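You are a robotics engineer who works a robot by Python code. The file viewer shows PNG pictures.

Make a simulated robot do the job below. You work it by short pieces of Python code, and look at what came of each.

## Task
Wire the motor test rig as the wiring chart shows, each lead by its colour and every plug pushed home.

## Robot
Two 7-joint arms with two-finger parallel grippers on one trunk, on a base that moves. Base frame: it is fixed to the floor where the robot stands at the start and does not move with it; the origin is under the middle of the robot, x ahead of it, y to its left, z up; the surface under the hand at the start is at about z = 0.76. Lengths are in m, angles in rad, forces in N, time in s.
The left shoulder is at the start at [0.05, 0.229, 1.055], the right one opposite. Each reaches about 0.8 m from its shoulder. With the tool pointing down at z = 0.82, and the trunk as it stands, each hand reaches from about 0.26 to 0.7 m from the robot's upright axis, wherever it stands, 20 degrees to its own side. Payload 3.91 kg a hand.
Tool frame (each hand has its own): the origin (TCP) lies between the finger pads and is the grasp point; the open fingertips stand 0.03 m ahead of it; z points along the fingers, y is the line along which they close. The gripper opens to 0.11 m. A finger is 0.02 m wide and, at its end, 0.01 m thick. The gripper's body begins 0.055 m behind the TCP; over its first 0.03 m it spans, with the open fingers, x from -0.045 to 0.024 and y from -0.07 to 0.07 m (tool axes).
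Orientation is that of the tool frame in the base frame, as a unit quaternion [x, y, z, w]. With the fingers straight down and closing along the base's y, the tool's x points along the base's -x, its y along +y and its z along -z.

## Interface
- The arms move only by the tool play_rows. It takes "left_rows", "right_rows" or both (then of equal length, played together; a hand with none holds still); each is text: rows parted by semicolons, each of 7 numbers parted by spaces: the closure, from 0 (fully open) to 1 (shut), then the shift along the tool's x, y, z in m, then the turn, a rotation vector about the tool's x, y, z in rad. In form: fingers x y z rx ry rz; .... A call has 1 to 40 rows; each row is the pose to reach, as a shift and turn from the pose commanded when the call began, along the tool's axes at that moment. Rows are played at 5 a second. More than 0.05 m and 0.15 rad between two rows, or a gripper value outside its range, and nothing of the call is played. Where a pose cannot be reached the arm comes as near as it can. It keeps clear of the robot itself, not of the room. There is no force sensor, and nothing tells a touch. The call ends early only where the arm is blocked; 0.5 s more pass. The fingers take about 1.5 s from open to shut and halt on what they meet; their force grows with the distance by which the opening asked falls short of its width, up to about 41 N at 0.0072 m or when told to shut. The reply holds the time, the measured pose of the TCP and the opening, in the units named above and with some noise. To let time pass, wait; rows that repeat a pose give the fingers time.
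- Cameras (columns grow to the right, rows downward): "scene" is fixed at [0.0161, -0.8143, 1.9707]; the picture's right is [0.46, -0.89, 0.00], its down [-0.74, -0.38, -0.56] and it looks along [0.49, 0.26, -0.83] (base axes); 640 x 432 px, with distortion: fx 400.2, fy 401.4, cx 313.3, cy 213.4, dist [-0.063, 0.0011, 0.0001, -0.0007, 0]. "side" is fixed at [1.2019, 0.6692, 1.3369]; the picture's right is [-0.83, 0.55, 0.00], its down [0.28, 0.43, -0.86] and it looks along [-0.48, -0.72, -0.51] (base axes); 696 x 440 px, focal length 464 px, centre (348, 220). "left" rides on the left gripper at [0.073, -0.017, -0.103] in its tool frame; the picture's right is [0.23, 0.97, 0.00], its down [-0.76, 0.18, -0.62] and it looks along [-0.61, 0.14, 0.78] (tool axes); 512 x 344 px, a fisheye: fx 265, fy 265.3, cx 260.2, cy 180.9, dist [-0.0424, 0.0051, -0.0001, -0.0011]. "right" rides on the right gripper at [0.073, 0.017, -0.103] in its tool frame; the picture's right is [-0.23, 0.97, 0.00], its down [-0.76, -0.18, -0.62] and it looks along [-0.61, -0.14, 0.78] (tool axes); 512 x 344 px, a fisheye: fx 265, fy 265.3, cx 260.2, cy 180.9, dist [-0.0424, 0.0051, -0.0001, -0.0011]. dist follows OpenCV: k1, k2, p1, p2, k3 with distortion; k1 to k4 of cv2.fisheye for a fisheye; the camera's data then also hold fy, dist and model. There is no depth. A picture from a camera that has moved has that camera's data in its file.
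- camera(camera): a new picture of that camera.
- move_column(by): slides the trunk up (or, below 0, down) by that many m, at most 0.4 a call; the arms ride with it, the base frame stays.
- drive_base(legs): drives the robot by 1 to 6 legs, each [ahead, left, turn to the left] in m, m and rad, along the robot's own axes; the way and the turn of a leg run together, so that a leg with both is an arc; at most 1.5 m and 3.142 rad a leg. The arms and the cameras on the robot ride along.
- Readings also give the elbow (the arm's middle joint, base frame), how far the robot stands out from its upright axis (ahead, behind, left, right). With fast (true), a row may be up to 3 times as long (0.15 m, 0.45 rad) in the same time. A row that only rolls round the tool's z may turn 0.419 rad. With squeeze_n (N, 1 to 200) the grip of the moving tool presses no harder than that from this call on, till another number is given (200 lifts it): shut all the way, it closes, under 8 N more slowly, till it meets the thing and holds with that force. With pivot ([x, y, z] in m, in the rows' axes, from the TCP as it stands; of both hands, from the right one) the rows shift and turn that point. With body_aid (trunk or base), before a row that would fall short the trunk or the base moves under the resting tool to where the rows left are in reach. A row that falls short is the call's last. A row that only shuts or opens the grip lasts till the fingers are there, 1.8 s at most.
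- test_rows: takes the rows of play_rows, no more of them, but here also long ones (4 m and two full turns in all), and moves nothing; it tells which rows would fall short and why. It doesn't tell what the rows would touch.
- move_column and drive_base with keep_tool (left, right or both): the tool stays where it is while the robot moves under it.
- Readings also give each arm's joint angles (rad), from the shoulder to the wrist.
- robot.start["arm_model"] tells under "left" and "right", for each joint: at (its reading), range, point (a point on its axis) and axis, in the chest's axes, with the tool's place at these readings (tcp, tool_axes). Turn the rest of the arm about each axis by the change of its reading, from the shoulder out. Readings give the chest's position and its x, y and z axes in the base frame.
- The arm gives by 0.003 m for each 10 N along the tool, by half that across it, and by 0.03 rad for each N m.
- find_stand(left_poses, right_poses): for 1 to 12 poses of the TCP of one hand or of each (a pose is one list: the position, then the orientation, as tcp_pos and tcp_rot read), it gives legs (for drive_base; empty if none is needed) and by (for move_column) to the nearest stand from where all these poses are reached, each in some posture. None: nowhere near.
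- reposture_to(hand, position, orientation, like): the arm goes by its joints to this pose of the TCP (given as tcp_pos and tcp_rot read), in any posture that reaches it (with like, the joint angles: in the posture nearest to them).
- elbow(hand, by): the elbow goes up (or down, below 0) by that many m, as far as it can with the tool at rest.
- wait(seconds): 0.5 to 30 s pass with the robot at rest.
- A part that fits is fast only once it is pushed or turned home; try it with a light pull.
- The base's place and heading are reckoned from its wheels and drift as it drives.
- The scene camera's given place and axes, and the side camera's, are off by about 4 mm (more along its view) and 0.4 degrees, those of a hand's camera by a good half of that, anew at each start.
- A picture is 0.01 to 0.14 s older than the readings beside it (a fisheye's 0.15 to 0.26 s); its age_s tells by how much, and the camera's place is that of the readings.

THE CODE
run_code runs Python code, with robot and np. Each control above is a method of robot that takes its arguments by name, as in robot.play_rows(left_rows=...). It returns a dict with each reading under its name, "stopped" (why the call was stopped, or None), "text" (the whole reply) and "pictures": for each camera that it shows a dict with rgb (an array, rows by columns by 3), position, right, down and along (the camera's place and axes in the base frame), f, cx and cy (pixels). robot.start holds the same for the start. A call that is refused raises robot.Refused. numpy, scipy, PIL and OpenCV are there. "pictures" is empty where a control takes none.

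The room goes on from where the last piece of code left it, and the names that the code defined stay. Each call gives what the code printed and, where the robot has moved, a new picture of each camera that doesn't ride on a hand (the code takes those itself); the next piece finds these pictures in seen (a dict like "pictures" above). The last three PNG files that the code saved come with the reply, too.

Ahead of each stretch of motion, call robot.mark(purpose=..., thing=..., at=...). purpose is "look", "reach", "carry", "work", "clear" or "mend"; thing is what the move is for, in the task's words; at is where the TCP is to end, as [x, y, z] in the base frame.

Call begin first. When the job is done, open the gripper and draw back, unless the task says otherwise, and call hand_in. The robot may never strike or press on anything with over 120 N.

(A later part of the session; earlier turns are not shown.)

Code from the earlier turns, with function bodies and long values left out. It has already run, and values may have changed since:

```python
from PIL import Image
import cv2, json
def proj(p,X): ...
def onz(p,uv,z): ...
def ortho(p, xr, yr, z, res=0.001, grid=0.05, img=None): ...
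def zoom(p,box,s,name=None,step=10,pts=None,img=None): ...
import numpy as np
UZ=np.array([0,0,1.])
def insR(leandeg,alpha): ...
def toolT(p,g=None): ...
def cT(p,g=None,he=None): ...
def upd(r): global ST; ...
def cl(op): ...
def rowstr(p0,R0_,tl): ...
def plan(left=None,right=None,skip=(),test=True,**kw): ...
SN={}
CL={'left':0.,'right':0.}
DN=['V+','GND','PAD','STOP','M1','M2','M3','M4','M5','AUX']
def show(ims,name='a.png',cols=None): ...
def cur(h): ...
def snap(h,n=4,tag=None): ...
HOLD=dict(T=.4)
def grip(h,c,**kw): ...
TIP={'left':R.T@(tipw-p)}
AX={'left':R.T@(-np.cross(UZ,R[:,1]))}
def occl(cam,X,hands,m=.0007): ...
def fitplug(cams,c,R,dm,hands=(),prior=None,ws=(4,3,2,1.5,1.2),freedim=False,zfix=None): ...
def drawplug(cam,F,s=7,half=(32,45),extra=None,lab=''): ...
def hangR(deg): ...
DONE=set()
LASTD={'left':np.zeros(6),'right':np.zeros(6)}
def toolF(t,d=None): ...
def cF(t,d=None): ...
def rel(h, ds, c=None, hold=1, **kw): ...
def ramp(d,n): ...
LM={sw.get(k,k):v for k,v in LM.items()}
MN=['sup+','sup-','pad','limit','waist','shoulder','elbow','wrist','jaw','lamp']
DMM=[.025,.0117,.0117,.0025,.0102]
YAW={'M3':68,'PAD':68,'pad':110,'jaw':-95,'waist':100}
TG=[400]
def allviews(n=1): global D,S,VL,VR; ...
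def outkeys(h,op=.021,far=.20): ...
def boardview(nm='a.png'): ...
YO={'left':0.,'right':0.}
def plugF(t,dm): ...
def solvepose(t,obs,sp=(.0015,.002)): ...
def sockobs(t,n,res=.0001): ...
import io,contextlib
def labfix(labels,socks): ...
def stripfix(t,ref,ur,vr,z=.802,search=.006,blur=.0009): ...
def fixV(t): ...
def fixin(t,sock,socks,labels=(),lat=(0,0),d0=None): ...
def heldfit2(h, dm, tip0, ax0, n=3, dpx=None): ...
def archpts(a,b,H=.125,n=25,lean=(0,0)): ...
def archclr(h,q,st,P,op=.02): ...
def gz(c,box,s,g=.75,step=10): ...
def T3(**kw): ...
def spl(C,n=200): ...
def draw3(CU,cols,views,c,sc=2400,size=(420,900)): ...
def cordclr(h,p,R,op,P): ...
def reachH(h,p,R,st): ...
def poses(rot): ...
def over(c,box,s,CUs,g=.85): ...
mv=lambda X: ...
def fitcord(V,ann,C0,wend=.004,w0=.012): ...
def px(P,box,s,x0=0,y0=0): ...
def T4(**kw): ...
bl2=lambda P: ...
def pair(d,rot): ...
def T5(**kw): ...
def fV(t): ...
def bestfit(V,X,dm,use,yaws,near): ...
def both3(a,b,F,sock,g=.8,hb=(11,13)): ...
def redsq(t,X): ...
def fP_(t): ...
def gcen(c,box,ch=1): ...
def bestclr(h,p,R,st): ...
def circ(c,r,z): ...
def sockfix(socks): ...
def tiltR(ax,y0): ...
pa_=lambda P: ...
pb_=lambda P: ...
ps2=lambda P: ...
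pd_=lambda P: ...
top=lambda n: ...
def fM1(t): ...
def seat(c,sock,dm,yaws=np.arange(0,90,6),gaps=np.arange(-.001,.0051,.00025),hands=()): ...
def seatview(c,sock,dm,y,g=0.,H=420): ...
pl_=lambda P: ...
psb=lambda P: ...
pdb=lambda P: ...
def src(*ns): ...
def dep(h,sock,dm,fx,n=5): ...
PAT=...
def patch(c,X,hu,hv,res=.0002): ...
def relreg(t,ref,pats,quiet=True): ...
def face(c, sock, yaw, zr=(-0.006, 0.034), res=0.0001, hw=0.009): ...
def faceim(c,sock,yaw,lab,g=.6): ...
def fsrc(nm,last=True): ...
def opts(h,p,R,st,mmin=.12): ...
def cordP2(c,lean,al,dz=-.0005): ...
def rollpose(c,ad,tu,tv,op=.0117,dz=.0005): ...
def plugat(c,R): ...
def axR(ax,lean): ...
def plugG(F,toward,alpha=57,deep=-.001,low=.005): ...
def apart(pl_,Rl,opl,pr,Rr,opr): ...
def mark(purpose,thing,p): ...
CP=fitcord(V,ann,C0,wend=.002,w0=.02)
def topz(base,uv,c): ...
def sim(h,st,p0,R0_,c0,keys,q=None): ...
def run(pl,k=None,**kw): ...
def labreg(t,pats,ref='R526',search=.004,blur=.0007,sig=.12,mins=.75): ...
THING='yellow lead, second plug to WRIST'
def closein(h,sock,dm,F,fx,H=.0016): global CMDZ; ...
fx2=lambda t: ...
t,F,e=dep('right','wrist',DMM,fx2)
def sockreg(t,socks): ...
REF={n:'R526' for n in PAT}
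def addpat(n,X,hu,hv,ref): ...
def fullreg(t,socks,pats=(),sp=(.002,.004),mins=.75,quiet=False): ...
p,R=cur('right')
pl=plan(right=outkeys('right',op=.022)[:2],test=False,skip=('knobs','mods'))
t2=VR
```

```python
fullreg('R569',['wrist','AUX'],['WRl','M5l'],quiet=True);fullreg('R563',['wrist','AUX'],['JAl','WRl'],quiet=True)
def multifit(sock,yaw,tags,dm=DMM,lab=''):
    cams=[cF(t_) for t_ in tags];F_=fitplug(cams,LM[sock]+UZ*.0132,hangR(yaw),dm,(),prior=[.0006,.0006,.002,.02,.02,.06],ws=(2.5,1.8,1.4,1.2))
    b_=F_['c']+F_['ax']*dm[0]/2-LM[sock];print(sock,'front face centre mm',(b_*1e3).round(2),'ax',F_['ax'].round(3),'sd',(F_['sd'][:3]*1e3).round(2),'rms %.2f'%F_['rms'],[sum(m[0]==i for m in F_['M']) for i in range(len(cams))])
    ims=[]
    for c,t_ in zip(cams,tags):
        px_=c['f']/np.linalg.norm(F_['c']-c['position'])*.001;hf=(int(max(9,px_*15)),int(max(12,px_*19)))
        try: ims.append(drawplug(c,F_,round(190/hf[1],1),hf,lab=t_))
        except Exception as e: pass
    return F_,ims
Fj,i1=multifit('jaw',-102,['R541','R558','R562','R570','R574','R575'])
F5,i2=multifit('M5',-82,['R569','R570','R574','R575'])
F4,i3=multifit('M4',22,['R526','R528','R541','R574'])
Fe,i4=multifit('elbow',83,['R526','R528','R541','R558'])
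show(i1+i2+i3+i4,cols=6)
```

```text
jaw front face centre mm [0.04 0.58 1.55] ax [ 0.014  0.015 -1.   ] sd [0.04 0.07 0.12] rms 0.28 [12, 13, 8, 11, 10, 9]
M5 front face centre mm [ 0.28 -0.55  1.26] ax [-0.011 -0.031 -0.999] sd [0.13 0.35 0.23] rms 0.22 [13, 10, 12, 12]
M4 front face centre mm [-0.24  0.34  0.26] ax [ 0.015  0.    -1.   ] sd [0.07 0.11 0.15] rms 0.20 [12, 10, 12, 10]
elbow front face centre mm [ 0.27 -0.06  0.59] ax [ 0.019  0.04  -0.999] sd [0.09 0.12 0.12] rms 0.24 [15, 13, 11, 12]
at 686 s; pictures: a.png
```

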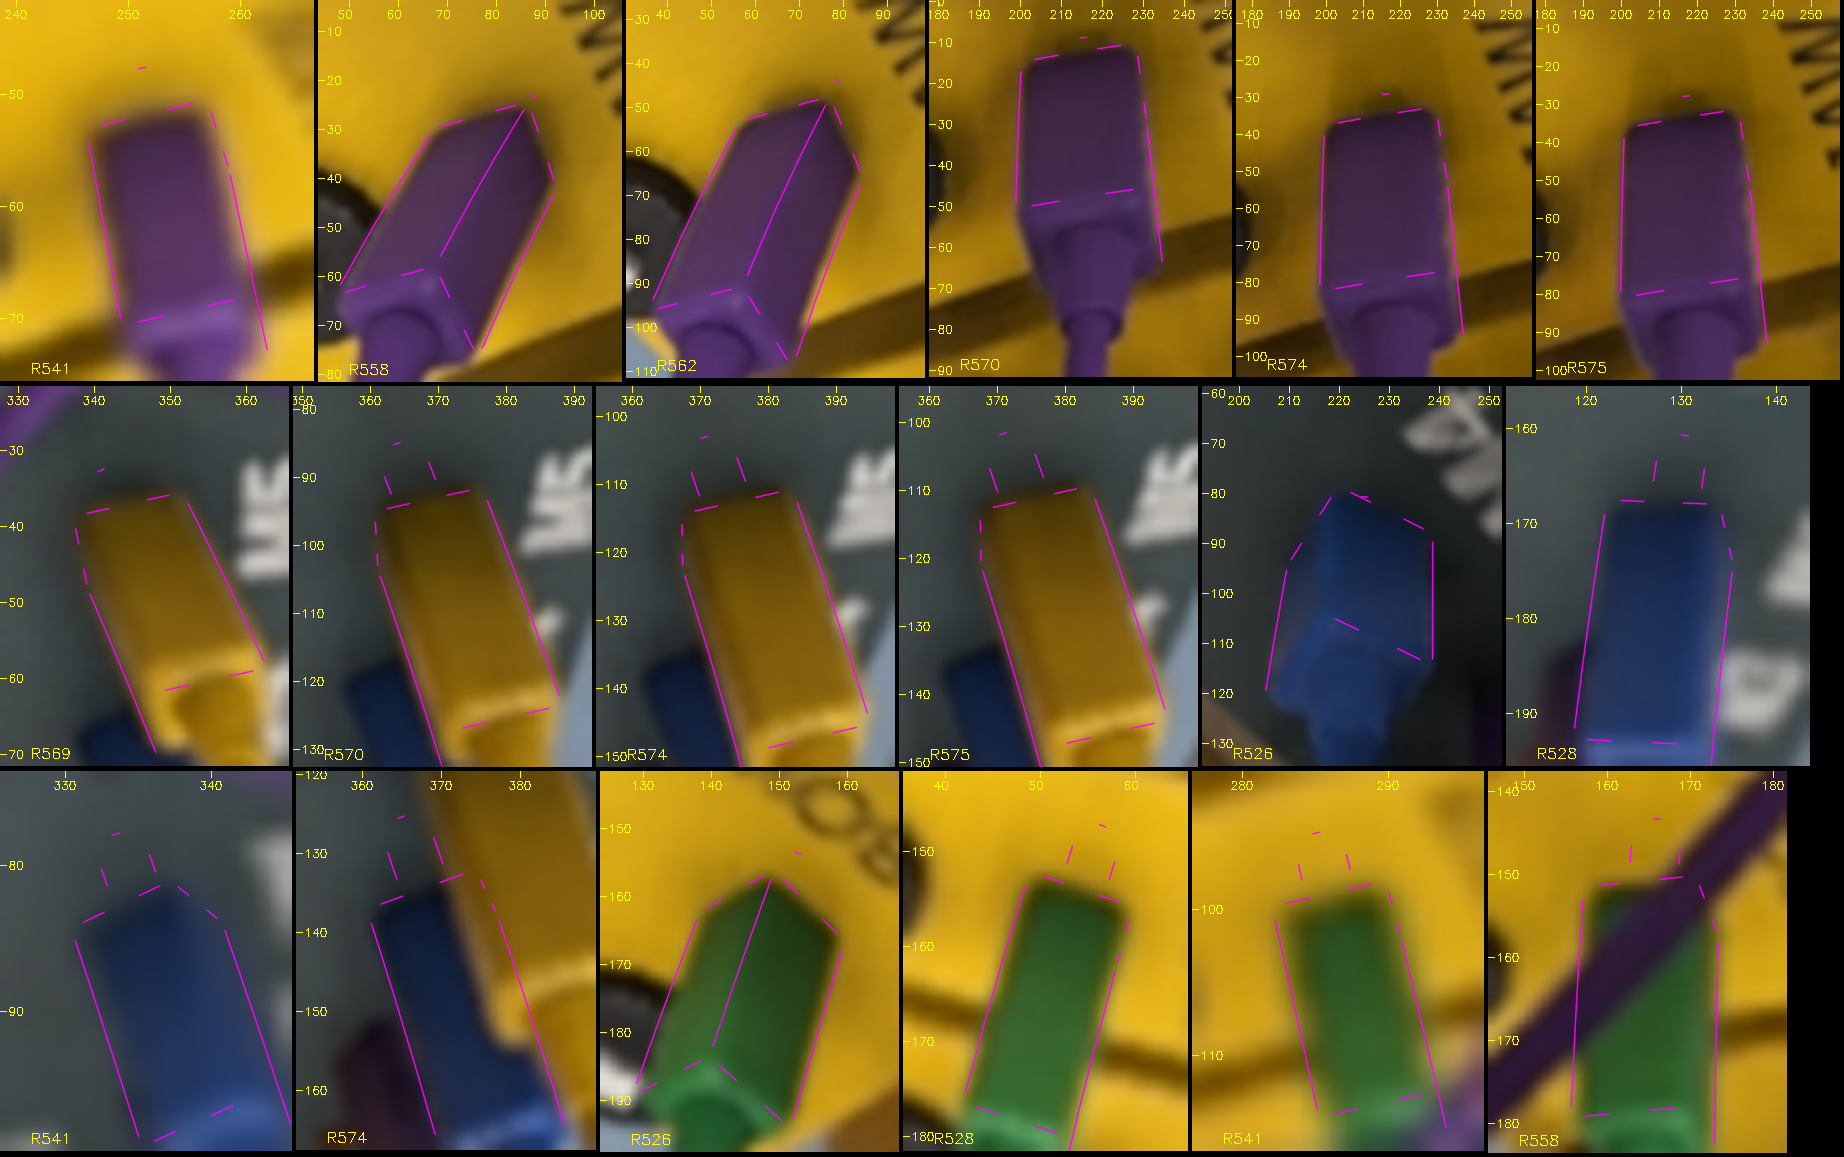

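```python
THING='purple lead, JAW plug';PURP='mend'
p,R=cur('right');z=R[:,2];dp=SN[t2]['dp'][:3]
Rj=insR(-102,58);cj=LM['jaw']+UZ*.0137;pj=cj-Rj@np.array([-.0005,0,.0265])-dp
kr=[dict(p=p-z*.03+UZ*.003,v=.07),dict(p=p-z*.125+UZ*.006,v=.12,c=cl(.024)),dict(p=pj-Rj[:,2]*.075+[0,-.004,0],R=Rj,v=.09),dict(p=pj-Rj[:,2]*.02,v=.08),dict(p=pj,v=.04),HOLD]
pl=plan(right=kr,test=False,skip=('knobs','mods'));assert pl['right']['ck']['err']<.002
print([round(cordclr('right',p_,R_,.11*(1-c_),CP),3) for p_,R_,c_ in pl['right']['tl']])
# stop 2 cm short, to centre by the camera
pl=plan(right=kr[:4]+[HOLD],test=False,skip=('knobs','mods'))
mark('mend',THING,pj);run(pl)
V=allviews(6);t3=VR;SN[t3]['dp']=LASTD['right'].copy();fullreg(t3,['lamp','AUX'],['JAl','AUXl'])
p,R=toolF(t3);print('plug in tool',(R.T@(cj-p)*1e3).round(1))
show([faceim(cF(t3),'jaw',-102,'jaw'),faceim(cF(t3),'wrist',-92,'wrist'),zoom(SN[t3],(130,0,450,220),2.7,None,50)])
boardview('b.png')
```

```text
right rows 21 err 0.0002 arm 0.047 sign row 0 hand 0.033 driver row 0 margin 0.59 j3 qend [ 1.26  0.59 -1.95  1.15  2.16 -0.6  -1.11]
arms apart 0.165 row 5; tips 0.209..0.287 end 0.287
[np.float64(-0.002), np.float64(-0.002), np.float64(-0.002), np.float64(-0.003), np.float64(-0.003), np.float64(0.009), np.float64(0.026), np.float64(0.04), np.float64(0.04), np.float64(0.036), np.float64(0.037), np.float64(0.033), np.float64(0.024), np.float64(0.015), np.float64(0.01), np.float64(0.01), np.float64(0.01), np.float64(0.01), np.float64(0.01), np.float64(0.01), np.float64(0.01)]
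right rows 19 err 0.0001 arm 0.047 sign row 0 hand 0.033 driver row 0 margin 0.59 j3 qend [ 1.3   0.64 -1.96  1.21  2.15 -0.61 -1.09]
arms apart 0.165 row 5; tips 0.209..0.278 end 0.278
right off target [-0.  -0.7  1.9] mm [ 0.0036 -0.0022  0.0076] q [ 1.31  0.64 -1.98  1.21  2.17 -0.6  -1.11] op 0.0238
R576 lamp socket off mm [ 0. -0.] | R576 AUX socket off mm [-0.01  0.  ] | JAl 0.69 | AUXl 0.63 | R576 [-0.7  0.6 -1.1  0.2  0.1 -1.1] [[0.01, -0.0], [-0.01, 0.0]] | 
plug in tool [-0.9  0.2 46.5]
at 690 s; pictures: scene, side, a.png, b.png
```

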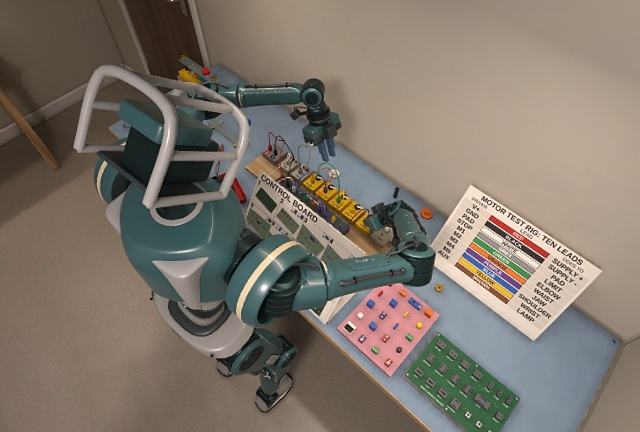

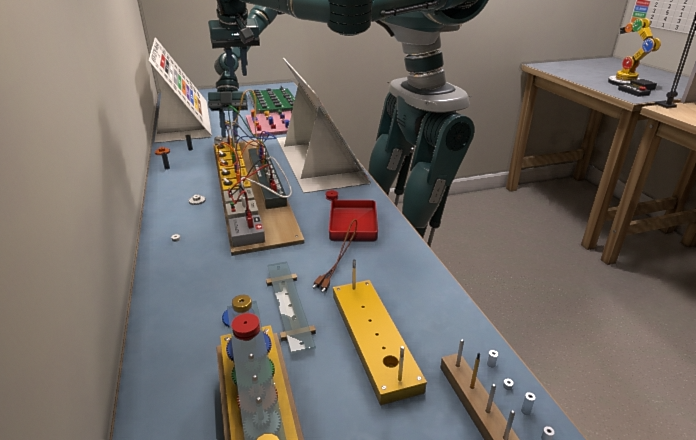

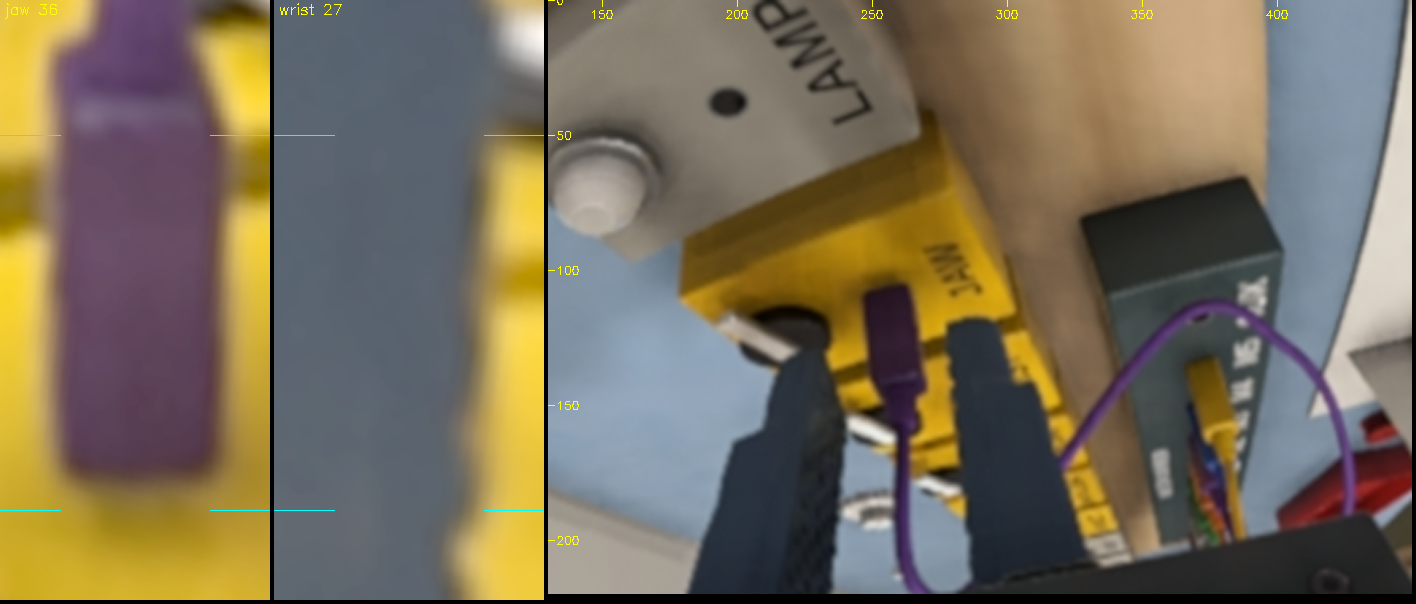

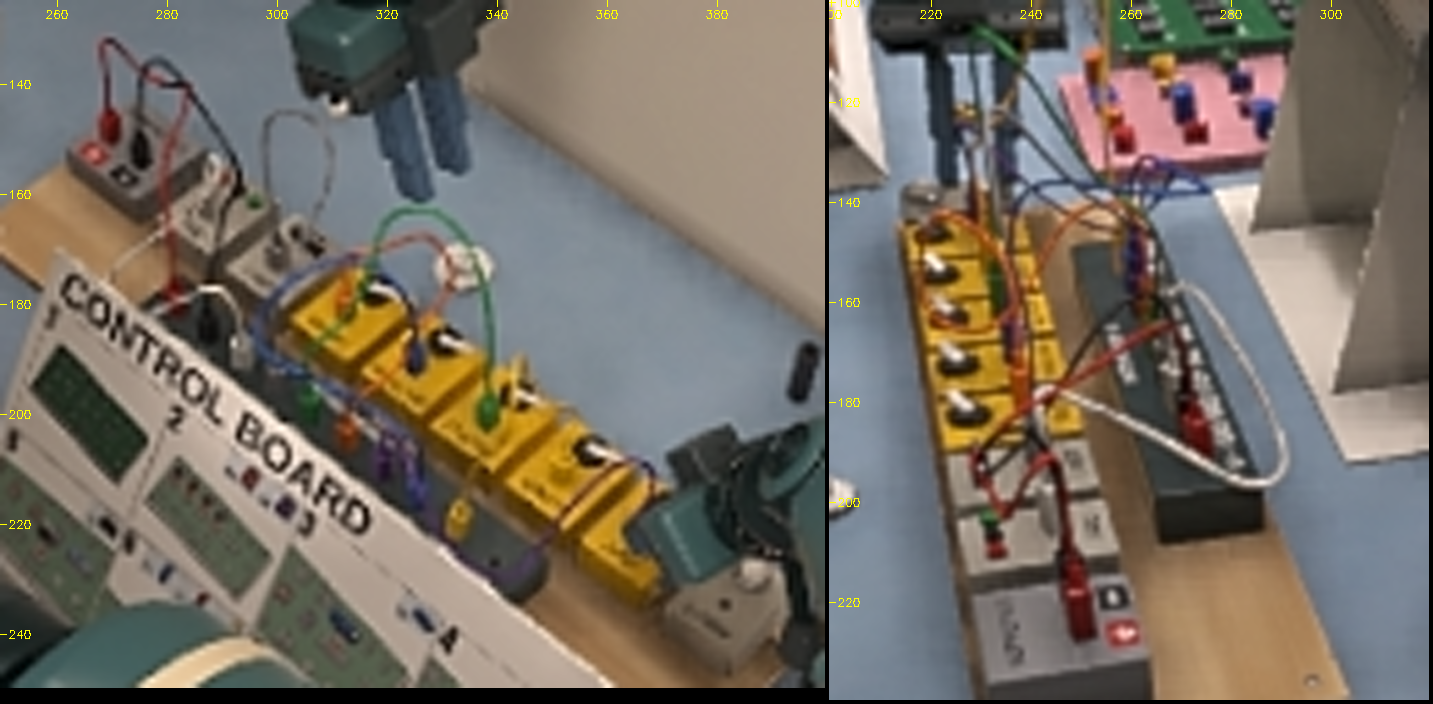

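```python
p,R=toolF(t3);d=(cj-R@np.array([-.0005,0,.0265]))-p;p0,R0_=cur('right')
rows=[(p0+d*.2,R0_,cl(.02)),(p0+d*.5,R0_,cl(.017)),(p0+d*.8,R0_,cl(.017)),(p0+d,R0_,cl(.017)),(p0+d,R0_,cl(.016))]
r=upd(robot.play_rows(right_rows=rowstr(p0,R0_,rows)));CL['right']=cl(.016)
grip('right',1.0)
addpat('LAl',LM['lamp']+[-.017,0,0],.006,.015,t3)
def fj(t): SN[t]['dp']=LASTD['right'].copy();fullreg(t,['lamp'],['LAl','JAl3','AUXl3','drv'],mins=.7)
addpat('JAl3',LM['jaw']+[-.019,0,0],.005,.014,t3);addpat('AUXl3',LM['AUX']+[-.0172,0,0],.006,.014,t3);addpat('drv',[.858,-.362,.802],.006,.007,t3)
snap('right',6,'R577');fj('R577');p,R=toolF('R577');YO['right']=0
TIP['right']=R.T@(LM['jaw']-UZ*.009-p);AX['right']=R.T@(-UZ);CMDZ=-.009
mark('mend',THING,cur('right')[0]-UZ*.001)
rel('right',ramp([0,0,-.0095],4),hold=2);CMDZ-=.0095
t4,F,e=dep('right','jaw',DMM,fj)
show([faceim(cF(t_),'jaw',-102,t_) for t_ in(t3,'R577',t4)])
```

```text
right opening 0.0107 t 692.7
R577 lamp socket off mm [ 0.   -0.08] | LAl 0.85 | JAl3 0.96 | AUXl3 0.99 | drv 0.9 | R577 [-0.8 -0.4 -0.8  4.  -0.4  0.4] [[0.12, 0.12], [-0.12, -0.13], [-0.11, -0.05], [-0.25, 0.04], [0.35, 0.05]] | 
right moved [-0.3 -2.2 -1.6] asked [ 0.   0.  -9.5] op 0.0107 t 694.0
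R577 tip [  0.14   0.09 -10.21] cmd -18.5 force ~28 N
at 694 s; pictures: scene, side, a.png
```

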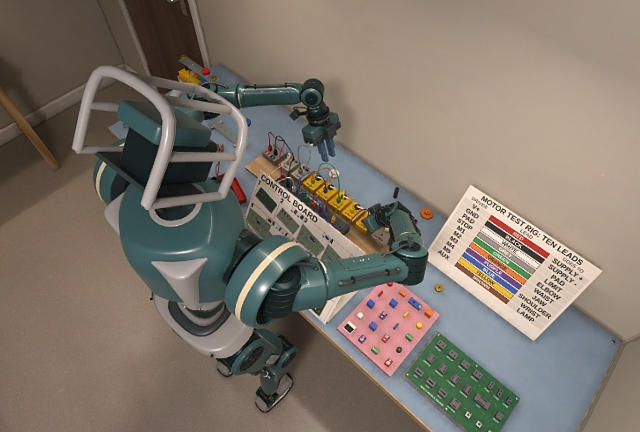

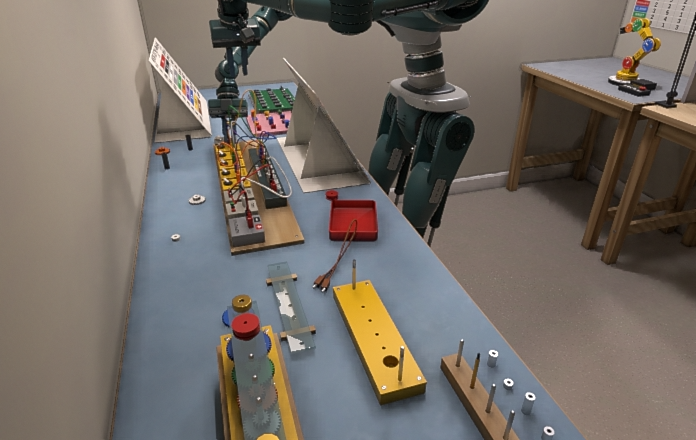

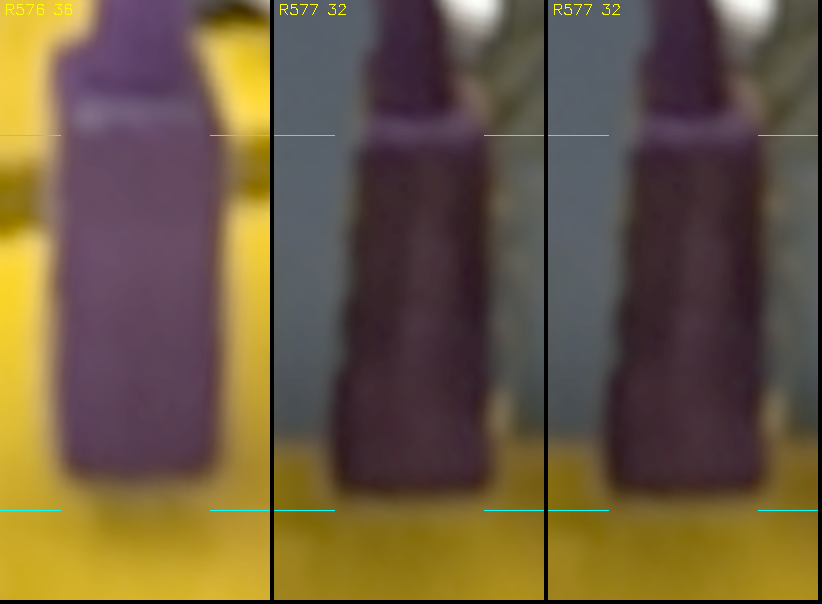

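```python
z0=e[2];up=(e[2]-CMDZ)+.0015;rel('right',ramp([0,0,up],4),hold=2);CMDZ+=up
t5,F,e=dep('right','jaw',DMM,fj)
def letgo(h,op=.022,dz=-.0015):
    p,R=cur(h);r=upd(robot.play_rows(**{h+'_rows':rowstr(p,R,[(p+UZ*dz,R,cl(op*.7))]+[(p+UZ*dz,R,cl(op))]*2)}));CL[h]=cl(op);print('open',r[h+'_opening'],r['clock'])
PURP=None;p,R=cur('right');mark('clear',THING,p-R[:,2]*.1)
letgo('right',.02)
TG[0]+=1;t6='R%d'%TG[0];snap('right',8,t6);fj(t6)
show([faceim(cF(t_),'jaw',-102,t_) for t_ in(t3,t4,t5,t6,'R539')])
```

```text
right moved [0.  0.3 0.1] asked [0.  0.  9.8] op 0.0108 t 695.3
R578 tip [  0.09   0.02 -10.23] cmd -8.7 force ~-5 N
open 0.0199 696.0
R579 lamp socket off mm [-0.05 -0.06] | LAl 0.99 | JAl3 0.75 | AUXl3 0.97 | drv 0.88 | R579 [-0.3 -0.8  0.1  2.5  4.4  1.8] [[-0.02, 0.15], [-0.09, -0.08], [0.15, -0.36], [-0.3, 0.07], [0.25, 0.25]] |
at 696 s; pictures: scene, side, a.png
```

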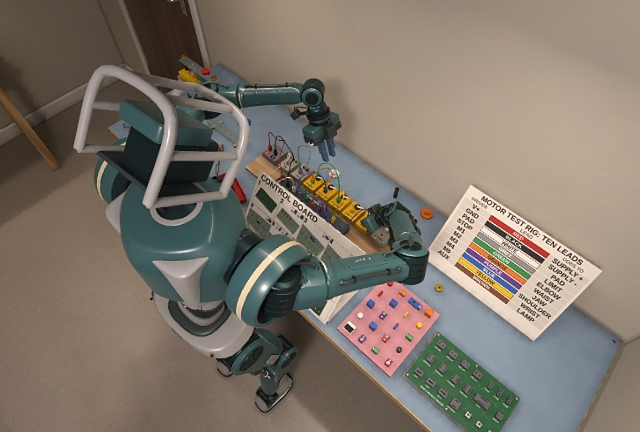

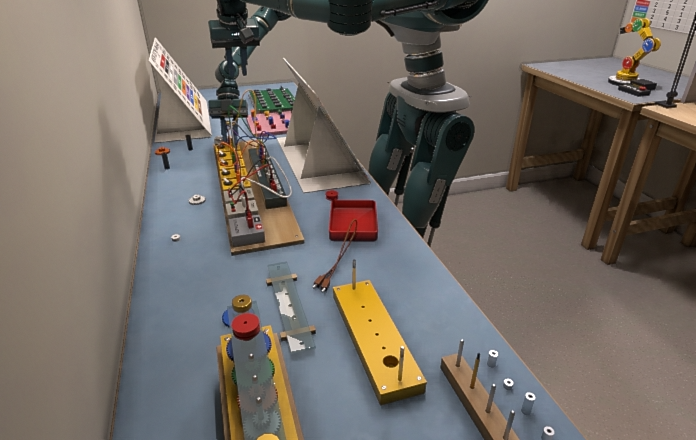

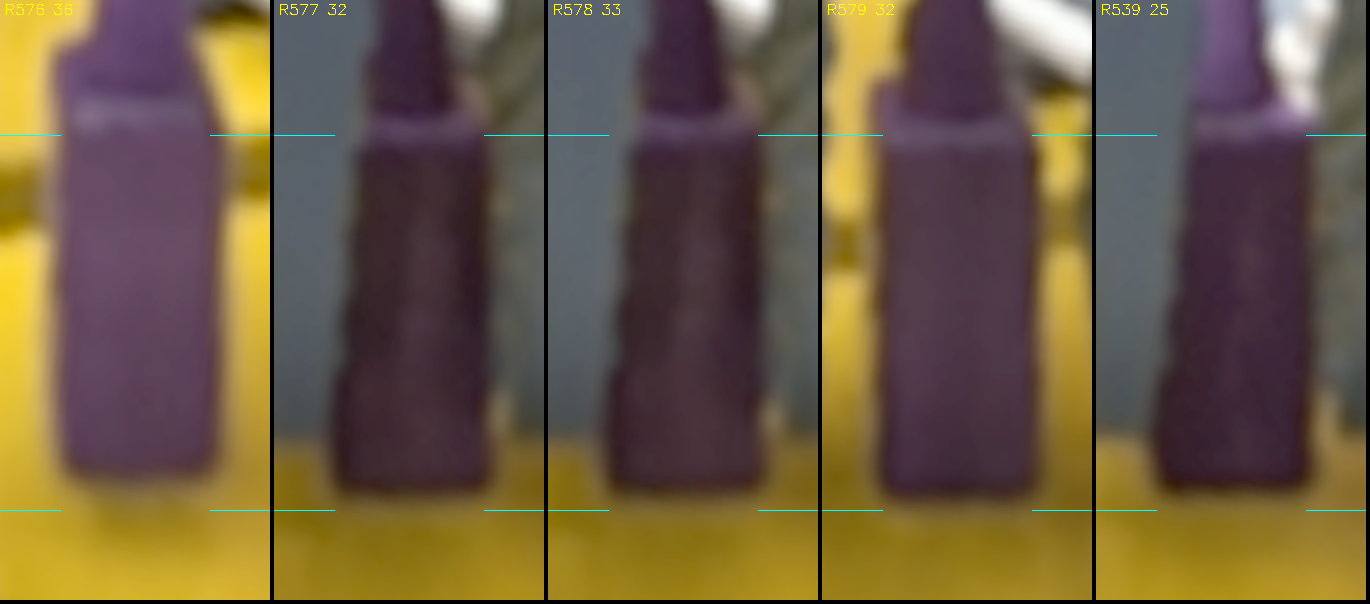

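```python
TIN={'pad':61.5,'PAD':68.1,'jaw':120.4,'M3':126.6,'waist':172,'M2':178.4,'shoulder':223.8,'M4':240.3,'limit':296.9,'STOP':316.8,'GND':350.7,'sup-':367.2,'V+':452.1,'sup+':474.6,'elbow':513.9,'M1':546.6,'M5':663.2,'wrist':684.3,'AUX':1e9,'lamp':1e9}
ALL=[t for t in SN if isinstance(SN[t],dict) and SN[t].get('h') in('left','right') and 'rgb' in SN[t] and 'clock' in SN[t]]
print(len(ALL))
def camof(t):
    return cF(t) if 'dp' in SN[t] else cT(t)
def vis(t,X,c=None):
    c=c or camof(t);u=proj(c,X);X=np.atleast_2d(X);u=np.atleast_2d(u)
    if ((X-c['position'])@c['along']).min()<.02: return False
    if not((u[:,0]>8)&(u[:,0]<504)&(u[:,1]>3)&(u[:,1]<300)&(np.hypot(u[:,0]-260,u[:,1]-181)<262)).all(): return False
    return not occl(c,X,[(*(toolF(t) if 'dp' in SN[t] else toolT(SN[t])),SN[t]['op'] if SN[t]['op'] is not None else .11)]).any()
HW={n:(.012 if n in DN else .018) for n in MN+DN};HW['sup+']=HW['sup-']=.011
def labpts(n): return LM[n]+np.array([[-.0172+a,b,0] for a in(-.006,.006) for b in(-HW[n],0,HW[n])])
CAND={}
for n in MN+DN:
    L=[]
    for t in ALL:
        if SN[t]['clock']>TIN[n]-5: continue
        c=camof(t);d=c['position']-LM[n];dist=np.linalg.norm(d)
        if dist>.36 or not vis(t,np.r_[labpts(n),LM[n]+np.array([[0,0,0],[.005,0,0],[0,.005,0],[0,-.005,0]])],c): continue
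        L.append((c['f']/dist*.001*d[2]/dist,t))
    CAND[n]=[t for s_,t in sorted(L,reverse=True)[:6]]
rows=[]
for n in MN+DN:
    ims=[]
    for t in CAND[n][:5]:
        im=ortho(camof(t),(LM[n][0]-.026,LM[n][0]+.008),(LM[n][1]-.02,LM[n][1]+.02),LM[n][2],.00025,0)[:136,:160].copy();cv2.putText(im,str(t),(2,12),0,.45,(0,255,255),1);ims.append(im)
    ims+=[np.zeros((136,160,3),np.uint8)]*(5-len(ims));rows.append(np.concatenate(ims,1))
Image.fromarray(np.concatenate([np.concatenate(rows[:10],0),np.concatenate(rows[10:],0)],1)).save('a.png')
```

```text
436
at 696 s; pictures: a.png
```

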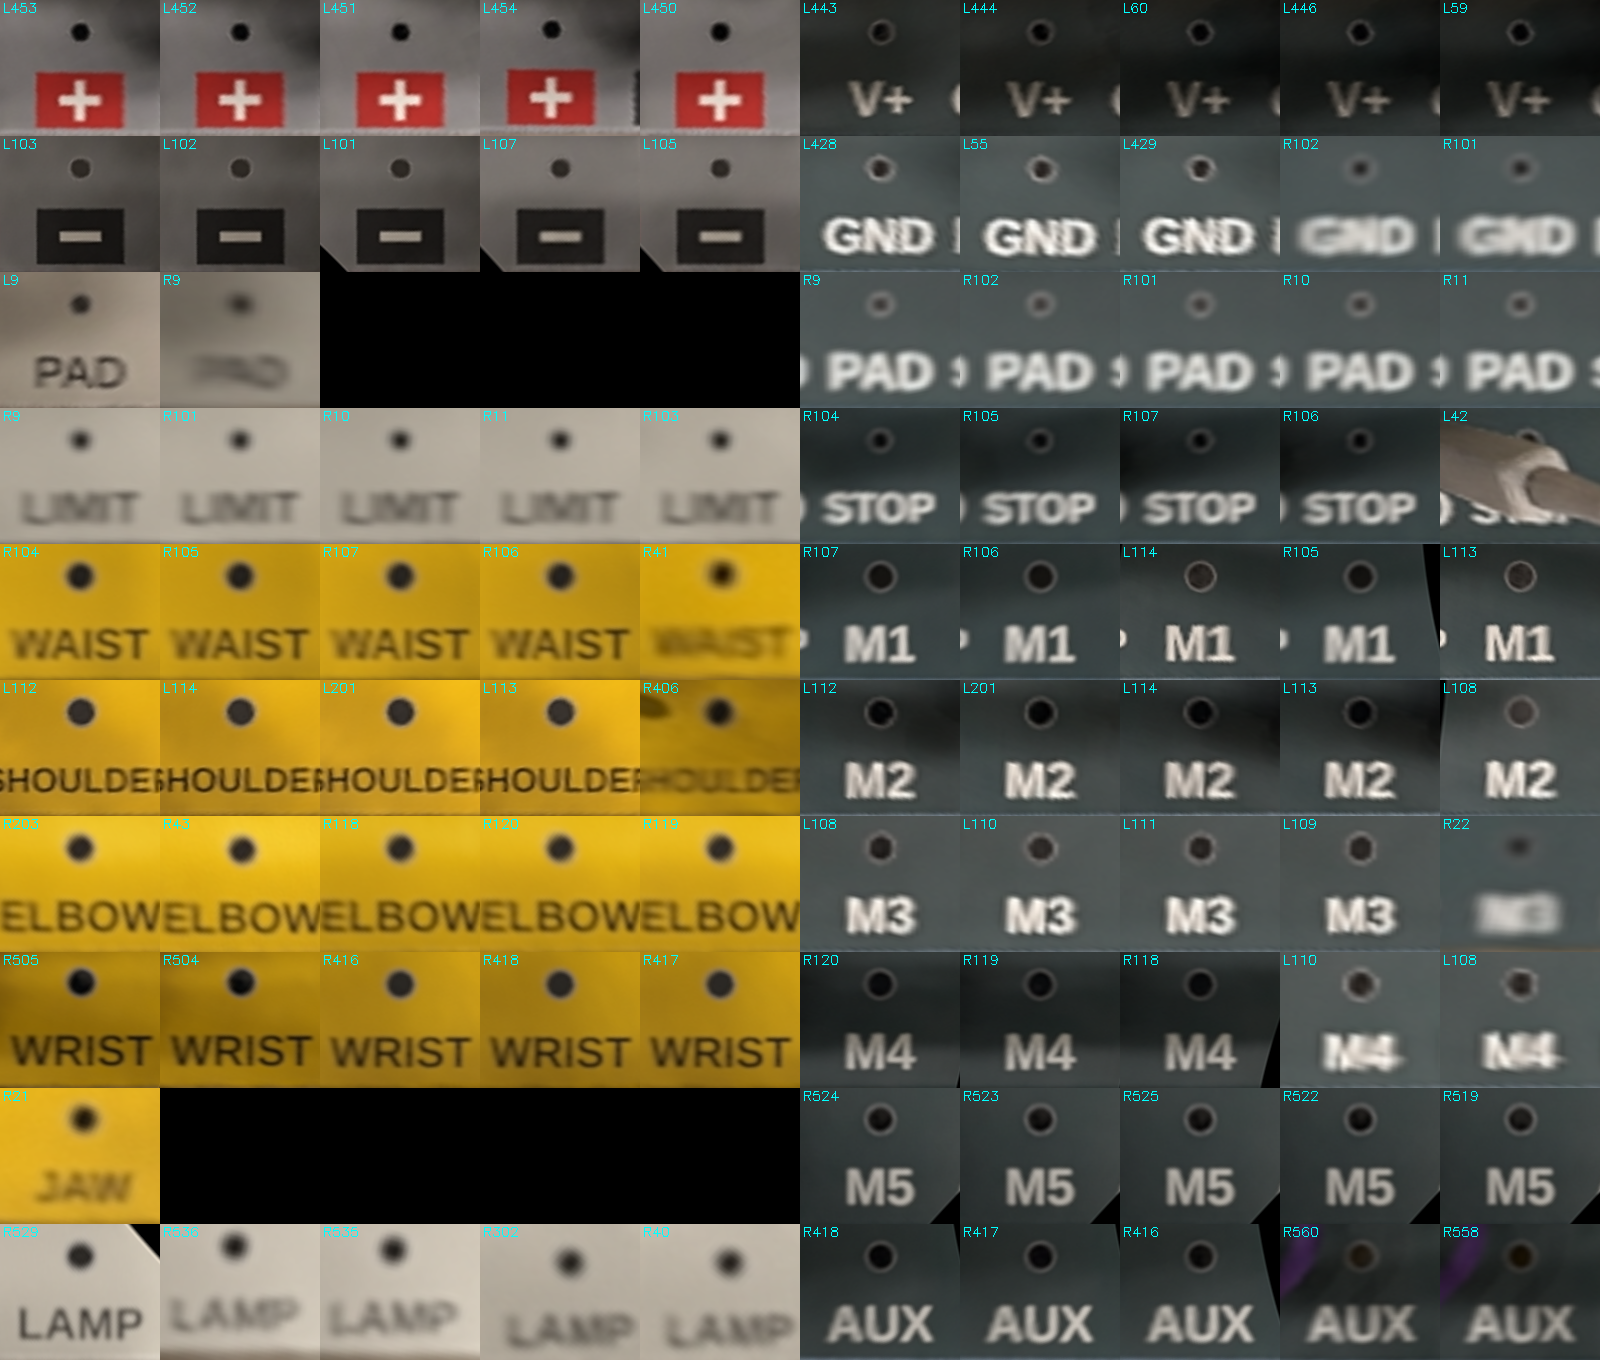

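```python
RT={n:CAND[n][0] for n in MN+DN};RT.update({'wrist':'R416','jaw':'R528'})
TPL={}
for n,t in RT.items():
    SN[t].setdefault('dp',np.zeros(6));c=cF(t)
    with contextlib.redirect_stdout(io.StringIO()): ob=sockobs(t,n)
    d=onz(c,ob[1],LM[n][2])-LM[n];X=LM[n]+[-.0172,0,0];hv=HW[n]+(.002 if n in('sup+','sup-') else 0);hu=.0082 if n in('sup+','sup-') else .0062
    TPL[n]=(X,hu,hv,patch(c,X+d,hu,hv),c['f']/np.linalg.norm(X-c['position'])*.001);print(n,(d[:2]*1e3).round(1),end=' ')
print()
def labmatch(c,n,search):
    X,hu,hv,A,pr=TPL[n];d=X-c['position'];dist=np.linalg.norm(d);pxm=c['f']/dist*.001;se=abs(d[2])/dist
    sg=np.sqrt(max(.01,(.55/pxm)**2-(.55/pr)**2))/.2;sg2=np.sqrt(max(.01,(.55/pxm/se)**2-(.55/pr/.7)**2))/.2
    A=cv2.GaussianBlur(A,(0,0),sigmaX=sg2 if abs(d[1])>abs(d[0]) else sg,sigmaY=sg if abs(d[1])>abs(d[0]) else sg2)
    B=patch(c,X,hu+search,hv+search);m=cv2.matchTemplate(B,A,cv2.TM_CCOEFF_NORMED);i,j=np.unravel_index(m.argmax(),m.shape)
    if not(0<i<m.shape[0]-1 and 0<j<m.shape[1]-1): return None,0
    di=.5*(m[i-1,j]-m[i+1,j])/(m[i-1,j]-2*m[i,j]+m[i+1,j]);dj=.5*(m[i,j-1]-m[i,j+1])/(m[i,j-1]-2*m[i,j]+m[i,j+1])
    return X+[search-(i+di)*.0002,search-(j+dj)*.0002,0],float(m.max())
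def autoreg(t,mins=.8):
    SN[t].setdefault('dp',np.zeros(6));keep=LASTD[SN[t]['h']].copy();got={}
    for it,search in enumerate((.005,.002,.002)):
        c=cF(t);ob=[];got={}
        for n in MN+DN:
            if np.linalg.norm(LM[n]-c['position'])>.42 or not vis(t,labpts(n),c): continue
            Y,sc=labmatch(c,n,search)
            if Y is not None and sc>mins: ob.append((TPL[n][0],proj(c,Y),.12+(1-sc)));got[n]=sc
        for n in MN+DN:
            if it and SN[t]['clock']<TIN[n]-8 and np.linalg.norm(LM[n]-c['position'])<.3 and n in got and vis(t,LM[n]+np.array([[0,0,0],[.006,0,0],[0,.006,0],[0,-.006,0]]),c):
                with contextlib.redirect_stdout(io.StringIO()): o_=sockobs(t,n)
                if np.linalg.norm(o_[1]-proj(c,LM[n]))<.7: ob.append(o_)
        if not ob: break
        with contextlib.redirect_stdout(io.StringIO()): solvepose(t,ob,sp=(.003,.003))
        res=np.array([np.linalg.norm(proj(cF(t),o_[0])-o_[1]) for o_ in ob]);SN[t]['res']=float(np.sqrt((res**2).mean()))
    LASTD[SN[t]['h']]=keep;SN[t]['got']=got;return got
DMS={n:DMM for n in MN+DN}
def views(n,tmin=None,maxd=.33):
    L=[]
    for t in ALL:
        if SN[t]['clock']<(tmin or TIN[n]+1.): continue
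        c=camof(t);d=c['position']-LM[n];dist=np.linalg.norm(d)
        if dist>maxd or not vis(t,LM[n]+np.array([[a,b,z] for a in(-.005,.005) for b in(-.005,.005) for z in(0,.025)]),c): continue
        L.append((c['f']/dist*.001*np.hypot(d[0],d[1])/dist,t,SN[t]['clock'],np.degrees(np.arcsin(d[2]/dist))))
    L.sort(reverse=True);out=[]
    for l in L:
        if all(np.linalg.norm(camof(l[1])['position']-camof(o[1])['position'])>.012 or abs(l[2]-o[2])>20 for o in out): out.append(l)
    return out
for n in MN+DN: print(n,[(t,round(s_,2),int(ck),int(el)) for s_,t,ck,el in views(n)[:6]])
```

```text
sup+ [ 0. -0.] sup- [-0. -0.] pad [-0. -0.] limit [-0.  -0.1] waist [-0.   0.1] shoulder [ 0.  -0.2] elbow [0.  0.1] wrist [0. 0.] jaw [-0. -0.] lamp [ 0. -0.] V+ [0.1 0.1] GND [-0.1  0. ] PAD [-0.  0.] STOP [-0.  0.] M1 [-0.  -0.1] M2 [-0.  -0.1] M3 [ 0.  -0.1] M4 [0. 0.] M5 [-0.   0.1] AUX [-0. -0.] 
sup+ []
sup- [('L475', np.float64(1.19), 447, 37)]
pad [('L445', np.float64(1.54), 348, 31), ('L430', np.float64(1.53), 295, 49), ('L444', np.float64(1.4), 347, 35), ('L477', np.float64(1.3), 450, 29), ('L428', np.float64(1.15), 292, 56), ('L475', np.float64(1.15), 447, 34)]
limit [('L440', np.float64(1.56), 316, 37), ('L445', np.float64(1.31), 348, 24), ('L437', np.float64(1.28), 312, 44), ('L444', np.float64(1.24), 347, 28), ('R512', np.float64(0.82), 536, 30)]
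waist [('L440', np.float64(1.36), 316, 28), ('L437', np.float64(1.2), 312, 34), ('R514', np.float64(1.08), 544, 24), ('L203', np.float64(1.0), 174, 40), ('R43', np.float64(0.98), 174, 22), ('R512', np.float64(0.91), 536, 37)]
shoulder [('R516', np.float64(1.32), 545, 27), ('R514', np.float64(1.25), 544, 29), ('L440', np.float64(1.12), 316, 21), ('R417', np.float64(1.11), 239, 21), ('R415', np.float64(1.04), 236, 25), ('L437', np.float64(1.03), 312, 26)]
elbow [('R516', np.float64(1.47), 545, 33), ('R514', np.float64(1.35), 544, 34), ('R563', np.float64(1.14), 661, 24), ('R523', np.float64(1.09), 558, 40), ('R558', np.float64(1.06), 655, 28), ('R528', np.float64(0.91), 569, 27)]
wrist [('R575', np.float64(1.43), 686, 32)]
jaw [('R573', np.float64(1.58), 682, 49), ('R563', np.float64(1.51), 661, 44), ('R579', np.float64(1.47), 696, 31), ('R571', np.float64(1.32), 680, 53), ('R576', np.float64(1.25), 690, 35), ('R558', np.float64(1.24), 655, 49)]
lamp []
V+ [('L486', np.float64(0.85), 471, 19), ('R512', np.float64(0.8), 536, 29)]
GND [('R512', np.float64(0.86), 536, 32), ('L450', np.float64(0.83), 363, 23), ('R504', np.float64(0.79), 512, 12), ('L485', np.float64(0.76), 470, 19), ('R467', np.float64(0.76), 422, 28)]
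PAD [('L440', np.float64(1.59), 316, 39), ('L116', np.float64(1.45), 170, 37), ('L437', np.float64(1.28), 312, 46), ('L202', np.float64(1.28), 168, 42), ('L430', np.float64(1.21), 295, 25), ('L428', np.float64(1.11), 292, 31)]
STOP [('L478', np.float64(1.04), 452, 21), ('L475', np.float64(0.97), 447, 26), ('R504', np.float64(0.96), 512, 15), ('R512', np.float64(0.94), 536, 42), ('R501', np.float64(0.92), 508, 19), ('R570', np.float64(0.77), 679, 17)]
M1 [('R572', np.float64(0.84), 681, 17), ('R569', np.float64(0.75), 677, 27)]
M2 [('R516', np.float64(1.57), 545, 39), ('R410', np.float64(1.48), 222, 31), ('R514', np.float64(1.44), 544, 42), ('R406', np.float64(1.31), 217, 38), ('R504', np.float64(1.21), 512, 19), ('R501', np.float64(1.13), 508, 25)]
M3 [('R119', np.float64(1.62), 177, 36), ('R410', np.float64(1.61), 222, 38), ('R516', np.float64(1.6), 545, 47), ('R514', np.float64(1.41), 544, 50), ('R504', np.float64(1.37), 512, 23), ('R43', np.float64(1.37), 174, 43)]
M4 [('R504', np.float64(1.56), 512, 27), ('R501', np.float64(1.38), 508, 34), ('R574', np.float64(1.17), 684, 23), ('R570', np.float64(1.11), 679, 27), ('R539', np.float64(0.98), 599, 14), ('R579', np.float64(0.98), 696, 18)]
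M5 [('R574', np.float64(1.3), 684, 27), ('R570', np.float64(1.21), 679, 31), ('R579', np.float64(1.09), 696, 20), ('R576', np.float64(0.99), 690, 24), ('R569', np.float64(0.91), 677, 43)]
AUX []
at 696 s; pictures: none, as the robot has not moved
```

```python
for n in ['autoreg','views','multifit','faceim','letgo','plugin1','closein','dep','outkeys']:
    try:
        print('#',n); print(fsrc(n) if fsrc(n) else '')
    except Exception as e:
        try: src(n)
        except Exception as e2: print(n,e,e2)
print(YAW); print(LM.keys())
```

```text
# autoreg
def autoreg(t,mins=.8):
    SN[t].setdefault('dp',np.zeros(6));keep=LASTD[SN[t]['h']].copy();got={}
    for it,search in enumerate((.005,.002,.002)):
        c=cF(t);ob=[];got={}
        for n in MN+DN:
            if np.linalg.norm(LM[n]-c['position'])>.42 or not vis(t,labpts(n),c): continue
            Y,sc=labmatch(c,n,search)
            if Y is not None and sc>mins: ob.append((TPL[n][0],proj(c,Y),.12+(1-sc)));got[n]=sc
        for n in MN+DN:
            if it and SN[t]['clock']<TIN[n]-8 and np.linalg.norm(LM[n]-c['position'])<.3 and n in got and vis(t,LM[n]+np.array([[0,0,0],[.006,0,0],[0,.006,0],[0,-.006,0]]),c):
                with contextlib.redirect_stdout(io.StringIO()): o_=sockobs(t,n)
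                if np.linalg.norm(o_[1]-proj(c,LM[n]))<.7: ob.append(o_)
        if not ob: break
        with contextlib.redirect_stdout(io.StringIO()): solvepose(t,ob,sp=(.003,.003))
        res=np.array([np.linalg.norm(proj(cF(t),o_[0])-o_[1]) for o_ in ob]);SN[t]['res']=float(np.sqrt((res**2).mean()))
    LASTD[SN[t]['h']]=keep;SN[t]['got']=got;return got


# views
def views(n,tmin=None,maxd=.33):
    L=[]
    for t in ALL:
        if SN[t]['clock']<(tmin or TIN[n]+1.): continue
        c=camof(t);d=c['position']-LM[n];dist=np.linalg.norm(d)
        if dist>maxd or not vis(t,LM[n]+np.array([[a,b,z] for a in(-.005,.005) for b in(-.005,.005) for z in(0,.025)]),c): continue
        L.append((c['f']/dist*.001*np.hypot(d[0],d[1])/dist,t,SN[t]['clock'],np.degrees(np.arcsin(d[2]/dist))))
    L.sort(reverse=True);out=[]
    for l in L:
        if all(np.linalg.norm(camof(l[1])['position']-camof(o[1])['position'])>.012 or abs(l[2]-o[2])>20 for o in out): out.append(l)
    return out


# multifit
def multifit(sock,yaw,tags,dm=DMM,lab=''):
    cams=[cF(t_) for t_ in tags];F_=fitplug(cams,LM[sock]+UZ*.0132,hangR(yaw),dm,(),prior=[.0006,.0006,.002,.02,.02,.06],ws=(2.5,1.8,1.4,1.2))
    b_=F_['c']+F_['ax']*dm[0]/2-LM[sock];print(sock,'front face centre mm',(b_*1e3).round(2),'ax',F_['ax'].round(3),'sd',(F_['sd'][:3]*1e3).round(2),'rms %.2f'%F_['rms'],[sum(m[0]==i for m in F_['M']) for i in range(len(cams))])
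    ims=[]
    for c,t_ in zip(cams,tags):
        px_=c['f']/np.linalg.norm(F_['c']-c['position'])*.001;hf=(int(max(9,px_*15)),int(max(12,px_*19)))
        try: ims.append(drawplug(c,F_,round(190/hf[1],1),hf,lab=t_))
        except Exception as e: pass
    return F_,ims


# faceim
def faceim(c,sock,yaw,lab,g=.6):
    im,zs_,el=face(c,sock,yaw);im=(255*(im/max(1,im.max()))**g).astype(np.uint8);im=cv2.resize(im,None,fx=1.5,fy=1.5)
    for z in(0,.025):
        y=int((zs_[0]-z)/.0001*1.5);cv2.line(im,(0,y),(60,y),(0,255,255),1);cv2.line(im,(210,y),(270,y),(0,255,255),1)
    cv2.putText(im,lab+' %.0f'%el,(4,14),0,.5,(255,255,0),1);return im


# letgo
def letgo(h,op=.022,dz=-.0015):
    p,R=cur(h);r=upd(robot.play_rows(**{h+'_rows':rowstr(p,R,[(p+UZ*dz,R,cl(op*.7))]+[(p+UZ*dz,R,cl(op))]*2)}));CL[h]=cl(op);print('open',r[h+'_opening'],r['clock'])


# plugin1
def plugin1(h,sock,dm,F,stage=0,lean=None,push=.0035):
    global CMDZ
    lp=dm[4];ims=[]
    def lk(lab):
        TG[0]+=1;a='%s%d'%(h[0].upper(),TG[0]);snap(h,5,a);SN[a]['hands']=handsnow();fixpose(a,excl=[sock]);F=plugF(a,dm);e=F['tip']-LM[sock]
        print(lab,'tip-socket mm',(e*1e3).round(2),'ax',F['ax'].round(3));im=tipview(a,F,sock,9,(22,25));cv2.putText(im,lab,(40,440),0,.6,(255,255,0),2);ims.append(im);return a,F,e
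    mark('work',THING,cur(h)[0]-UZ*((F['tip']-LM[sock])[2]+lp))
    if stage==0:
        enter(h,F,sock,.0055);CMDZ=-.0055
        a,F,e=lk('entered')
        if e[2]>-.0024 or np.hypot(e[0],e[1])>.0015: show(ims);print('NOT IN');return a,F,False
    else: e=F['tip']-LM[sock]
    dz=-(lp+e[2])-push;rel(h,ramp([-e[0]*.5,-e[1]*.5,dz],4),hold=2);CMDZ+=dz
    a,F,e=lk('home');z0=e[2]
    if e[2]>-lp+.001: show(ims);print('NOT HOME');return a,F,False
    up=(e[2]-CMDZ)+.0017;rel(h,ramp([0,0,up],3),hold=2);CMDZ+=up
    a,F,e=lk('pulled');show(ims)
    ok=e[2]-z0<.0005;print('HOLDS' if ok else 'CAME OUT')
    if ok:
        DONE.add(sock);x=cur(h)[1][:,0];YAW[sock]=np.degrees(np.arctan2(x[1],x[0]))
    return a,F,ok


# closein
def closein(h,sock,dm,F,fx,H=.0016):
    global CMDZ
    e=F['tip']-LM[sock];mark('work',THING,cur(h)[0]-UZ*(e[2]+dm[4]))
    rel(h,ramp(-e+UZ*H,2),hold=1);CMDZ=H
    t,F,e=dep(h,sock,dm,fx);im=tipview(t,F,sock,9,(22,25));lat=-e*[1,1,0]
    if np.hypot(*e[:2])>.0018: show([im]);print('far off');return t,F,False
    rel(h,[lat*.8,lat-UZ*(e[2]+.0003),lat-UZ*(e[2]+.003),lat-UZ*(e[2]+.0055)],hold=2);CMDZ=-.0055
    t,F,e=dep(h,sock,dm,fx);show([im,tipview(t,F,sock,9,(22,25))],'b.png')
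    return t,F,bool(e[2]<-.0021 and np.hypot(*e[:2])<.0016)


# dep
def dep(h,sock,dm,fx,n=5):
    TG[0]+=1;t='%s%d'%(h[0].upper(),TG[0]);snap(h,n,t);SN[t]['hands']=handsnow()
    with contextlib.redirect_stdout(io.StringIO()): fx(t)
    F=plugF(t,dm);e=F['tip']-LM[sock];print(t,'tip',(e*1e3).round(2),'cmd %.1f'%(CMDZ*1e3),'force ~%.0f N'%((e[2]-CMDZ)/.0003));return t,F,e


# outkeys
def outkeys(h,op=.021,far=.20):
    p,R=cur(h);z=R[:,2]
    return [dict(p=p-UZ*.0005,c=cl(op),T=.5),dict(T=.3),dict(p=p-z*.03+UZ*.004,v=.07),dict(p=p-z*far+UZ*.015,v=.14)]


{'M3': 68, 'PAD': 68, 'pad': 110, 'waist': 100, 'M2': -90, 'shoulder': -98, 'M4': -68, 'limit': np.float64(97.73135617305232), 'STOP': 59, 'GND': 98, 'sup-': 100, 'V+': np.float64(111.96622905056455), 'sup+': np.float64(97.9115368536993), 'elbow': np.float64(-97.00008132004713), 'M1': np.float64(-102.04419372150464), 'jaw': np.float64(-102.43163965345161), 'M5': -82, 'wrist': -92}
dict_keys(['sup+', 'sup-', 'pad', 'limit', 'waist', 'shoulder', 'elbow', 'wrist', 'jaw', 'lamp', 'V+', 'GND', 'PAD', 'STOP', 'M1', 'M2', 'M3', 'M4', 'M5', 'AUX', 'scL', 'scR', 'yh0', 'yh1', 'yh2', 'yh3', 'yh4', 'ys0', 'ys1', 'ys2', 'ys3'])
at 696 s; pictures: none, as the robot has not moved
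```

```python
def audit(items):
    ims=[]
    for sock,t in items:
        try:
            got=autoreg(t)
            print(sock,t,'clock %.0f'%SN[t]['clock'],'TIN %.0f'%TIN[sock],'labels',list(got),'res %.2f'%SN[t].get('res',-1))
            ims.append(faceim(cF(t),sock,YAW[sock],sock+' '+t))
        except Exception as e: print(sock,t,'ERR',repr(e))
    return ims
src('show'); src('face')
ims=audit([('pad','L445'),('pad','L430'),('limit','L440'),('limit','L445'),('waist','L440'),('waist','R514')])
show(ims)
ims=audit([('shoulder','R516'),('shoulder','R514'),('elbow','R516'),('elbow','R514'),('elbow','R563'),('sup-','L475')])
show(ims,'b.png')
ims=audit([('V+','L486'),('GND','L450'),('PAD','L440'),('STOP','L478'),('M1','R572'),('M2','R516')])
show(ims,'c.png')
```

```text
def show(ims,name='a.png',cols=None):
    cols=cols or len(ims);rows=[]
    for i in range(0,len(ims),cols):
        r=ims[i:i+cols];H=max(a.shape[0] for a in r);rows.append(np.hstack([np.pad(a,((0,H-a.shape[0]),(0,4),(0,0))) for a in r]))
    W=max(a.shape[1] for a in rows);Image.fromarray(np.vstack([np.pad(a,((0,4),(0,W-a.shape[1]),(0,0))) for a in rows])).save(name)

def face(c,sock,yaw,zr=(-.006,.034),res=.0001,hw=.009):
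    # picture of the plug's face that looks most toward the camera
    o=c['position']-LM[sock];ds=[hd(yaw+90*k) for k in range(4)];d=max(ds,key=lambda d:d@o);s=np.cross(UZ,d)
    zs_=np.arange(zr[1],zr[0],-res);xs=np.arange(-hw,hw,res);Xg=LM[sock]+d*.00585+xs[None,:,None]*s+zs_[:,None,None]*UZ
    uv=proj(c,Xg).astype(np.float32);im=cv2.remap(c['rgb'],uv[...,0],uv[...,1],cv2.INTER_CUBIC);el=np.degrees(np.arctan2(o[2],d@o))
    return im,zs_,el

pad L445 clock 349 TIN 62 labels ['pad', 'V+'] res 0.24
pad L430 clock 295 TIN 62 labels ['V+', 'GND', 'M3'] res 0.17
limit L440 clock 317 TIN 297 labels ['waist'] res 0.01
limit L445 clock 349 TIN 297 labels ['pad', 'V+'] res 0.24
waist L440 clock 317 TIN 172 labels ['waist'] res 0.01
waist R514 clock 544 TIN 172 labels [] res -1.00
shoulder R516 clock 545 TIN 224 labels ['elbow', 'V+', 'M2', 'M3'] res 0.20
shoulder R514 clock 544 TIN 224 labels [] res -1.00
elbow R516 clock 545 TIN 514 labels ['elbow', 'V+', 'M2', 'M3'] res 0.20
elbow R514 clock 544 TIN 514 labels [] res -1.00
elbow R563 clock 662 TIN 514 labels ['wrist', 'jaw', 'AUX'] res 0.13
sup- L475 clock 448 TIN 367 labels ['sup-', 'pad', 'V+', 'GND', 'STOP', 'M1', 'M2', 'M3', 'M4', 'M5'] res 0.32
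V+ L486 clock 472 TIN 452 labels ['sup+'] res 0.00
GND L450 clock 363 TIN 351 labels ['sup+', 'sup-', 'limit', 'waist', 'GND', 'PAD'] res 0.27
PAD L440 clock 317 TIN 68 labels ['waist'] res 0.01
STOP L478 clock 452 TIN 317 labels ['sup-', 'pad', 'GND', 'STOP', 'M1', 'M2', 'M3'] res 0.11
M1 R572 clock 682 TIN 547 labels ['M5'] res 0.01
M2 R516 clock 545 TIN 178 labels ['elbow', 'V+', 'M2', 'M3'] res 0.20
at 696 s; pictures: a.png, b.png, c.png
```

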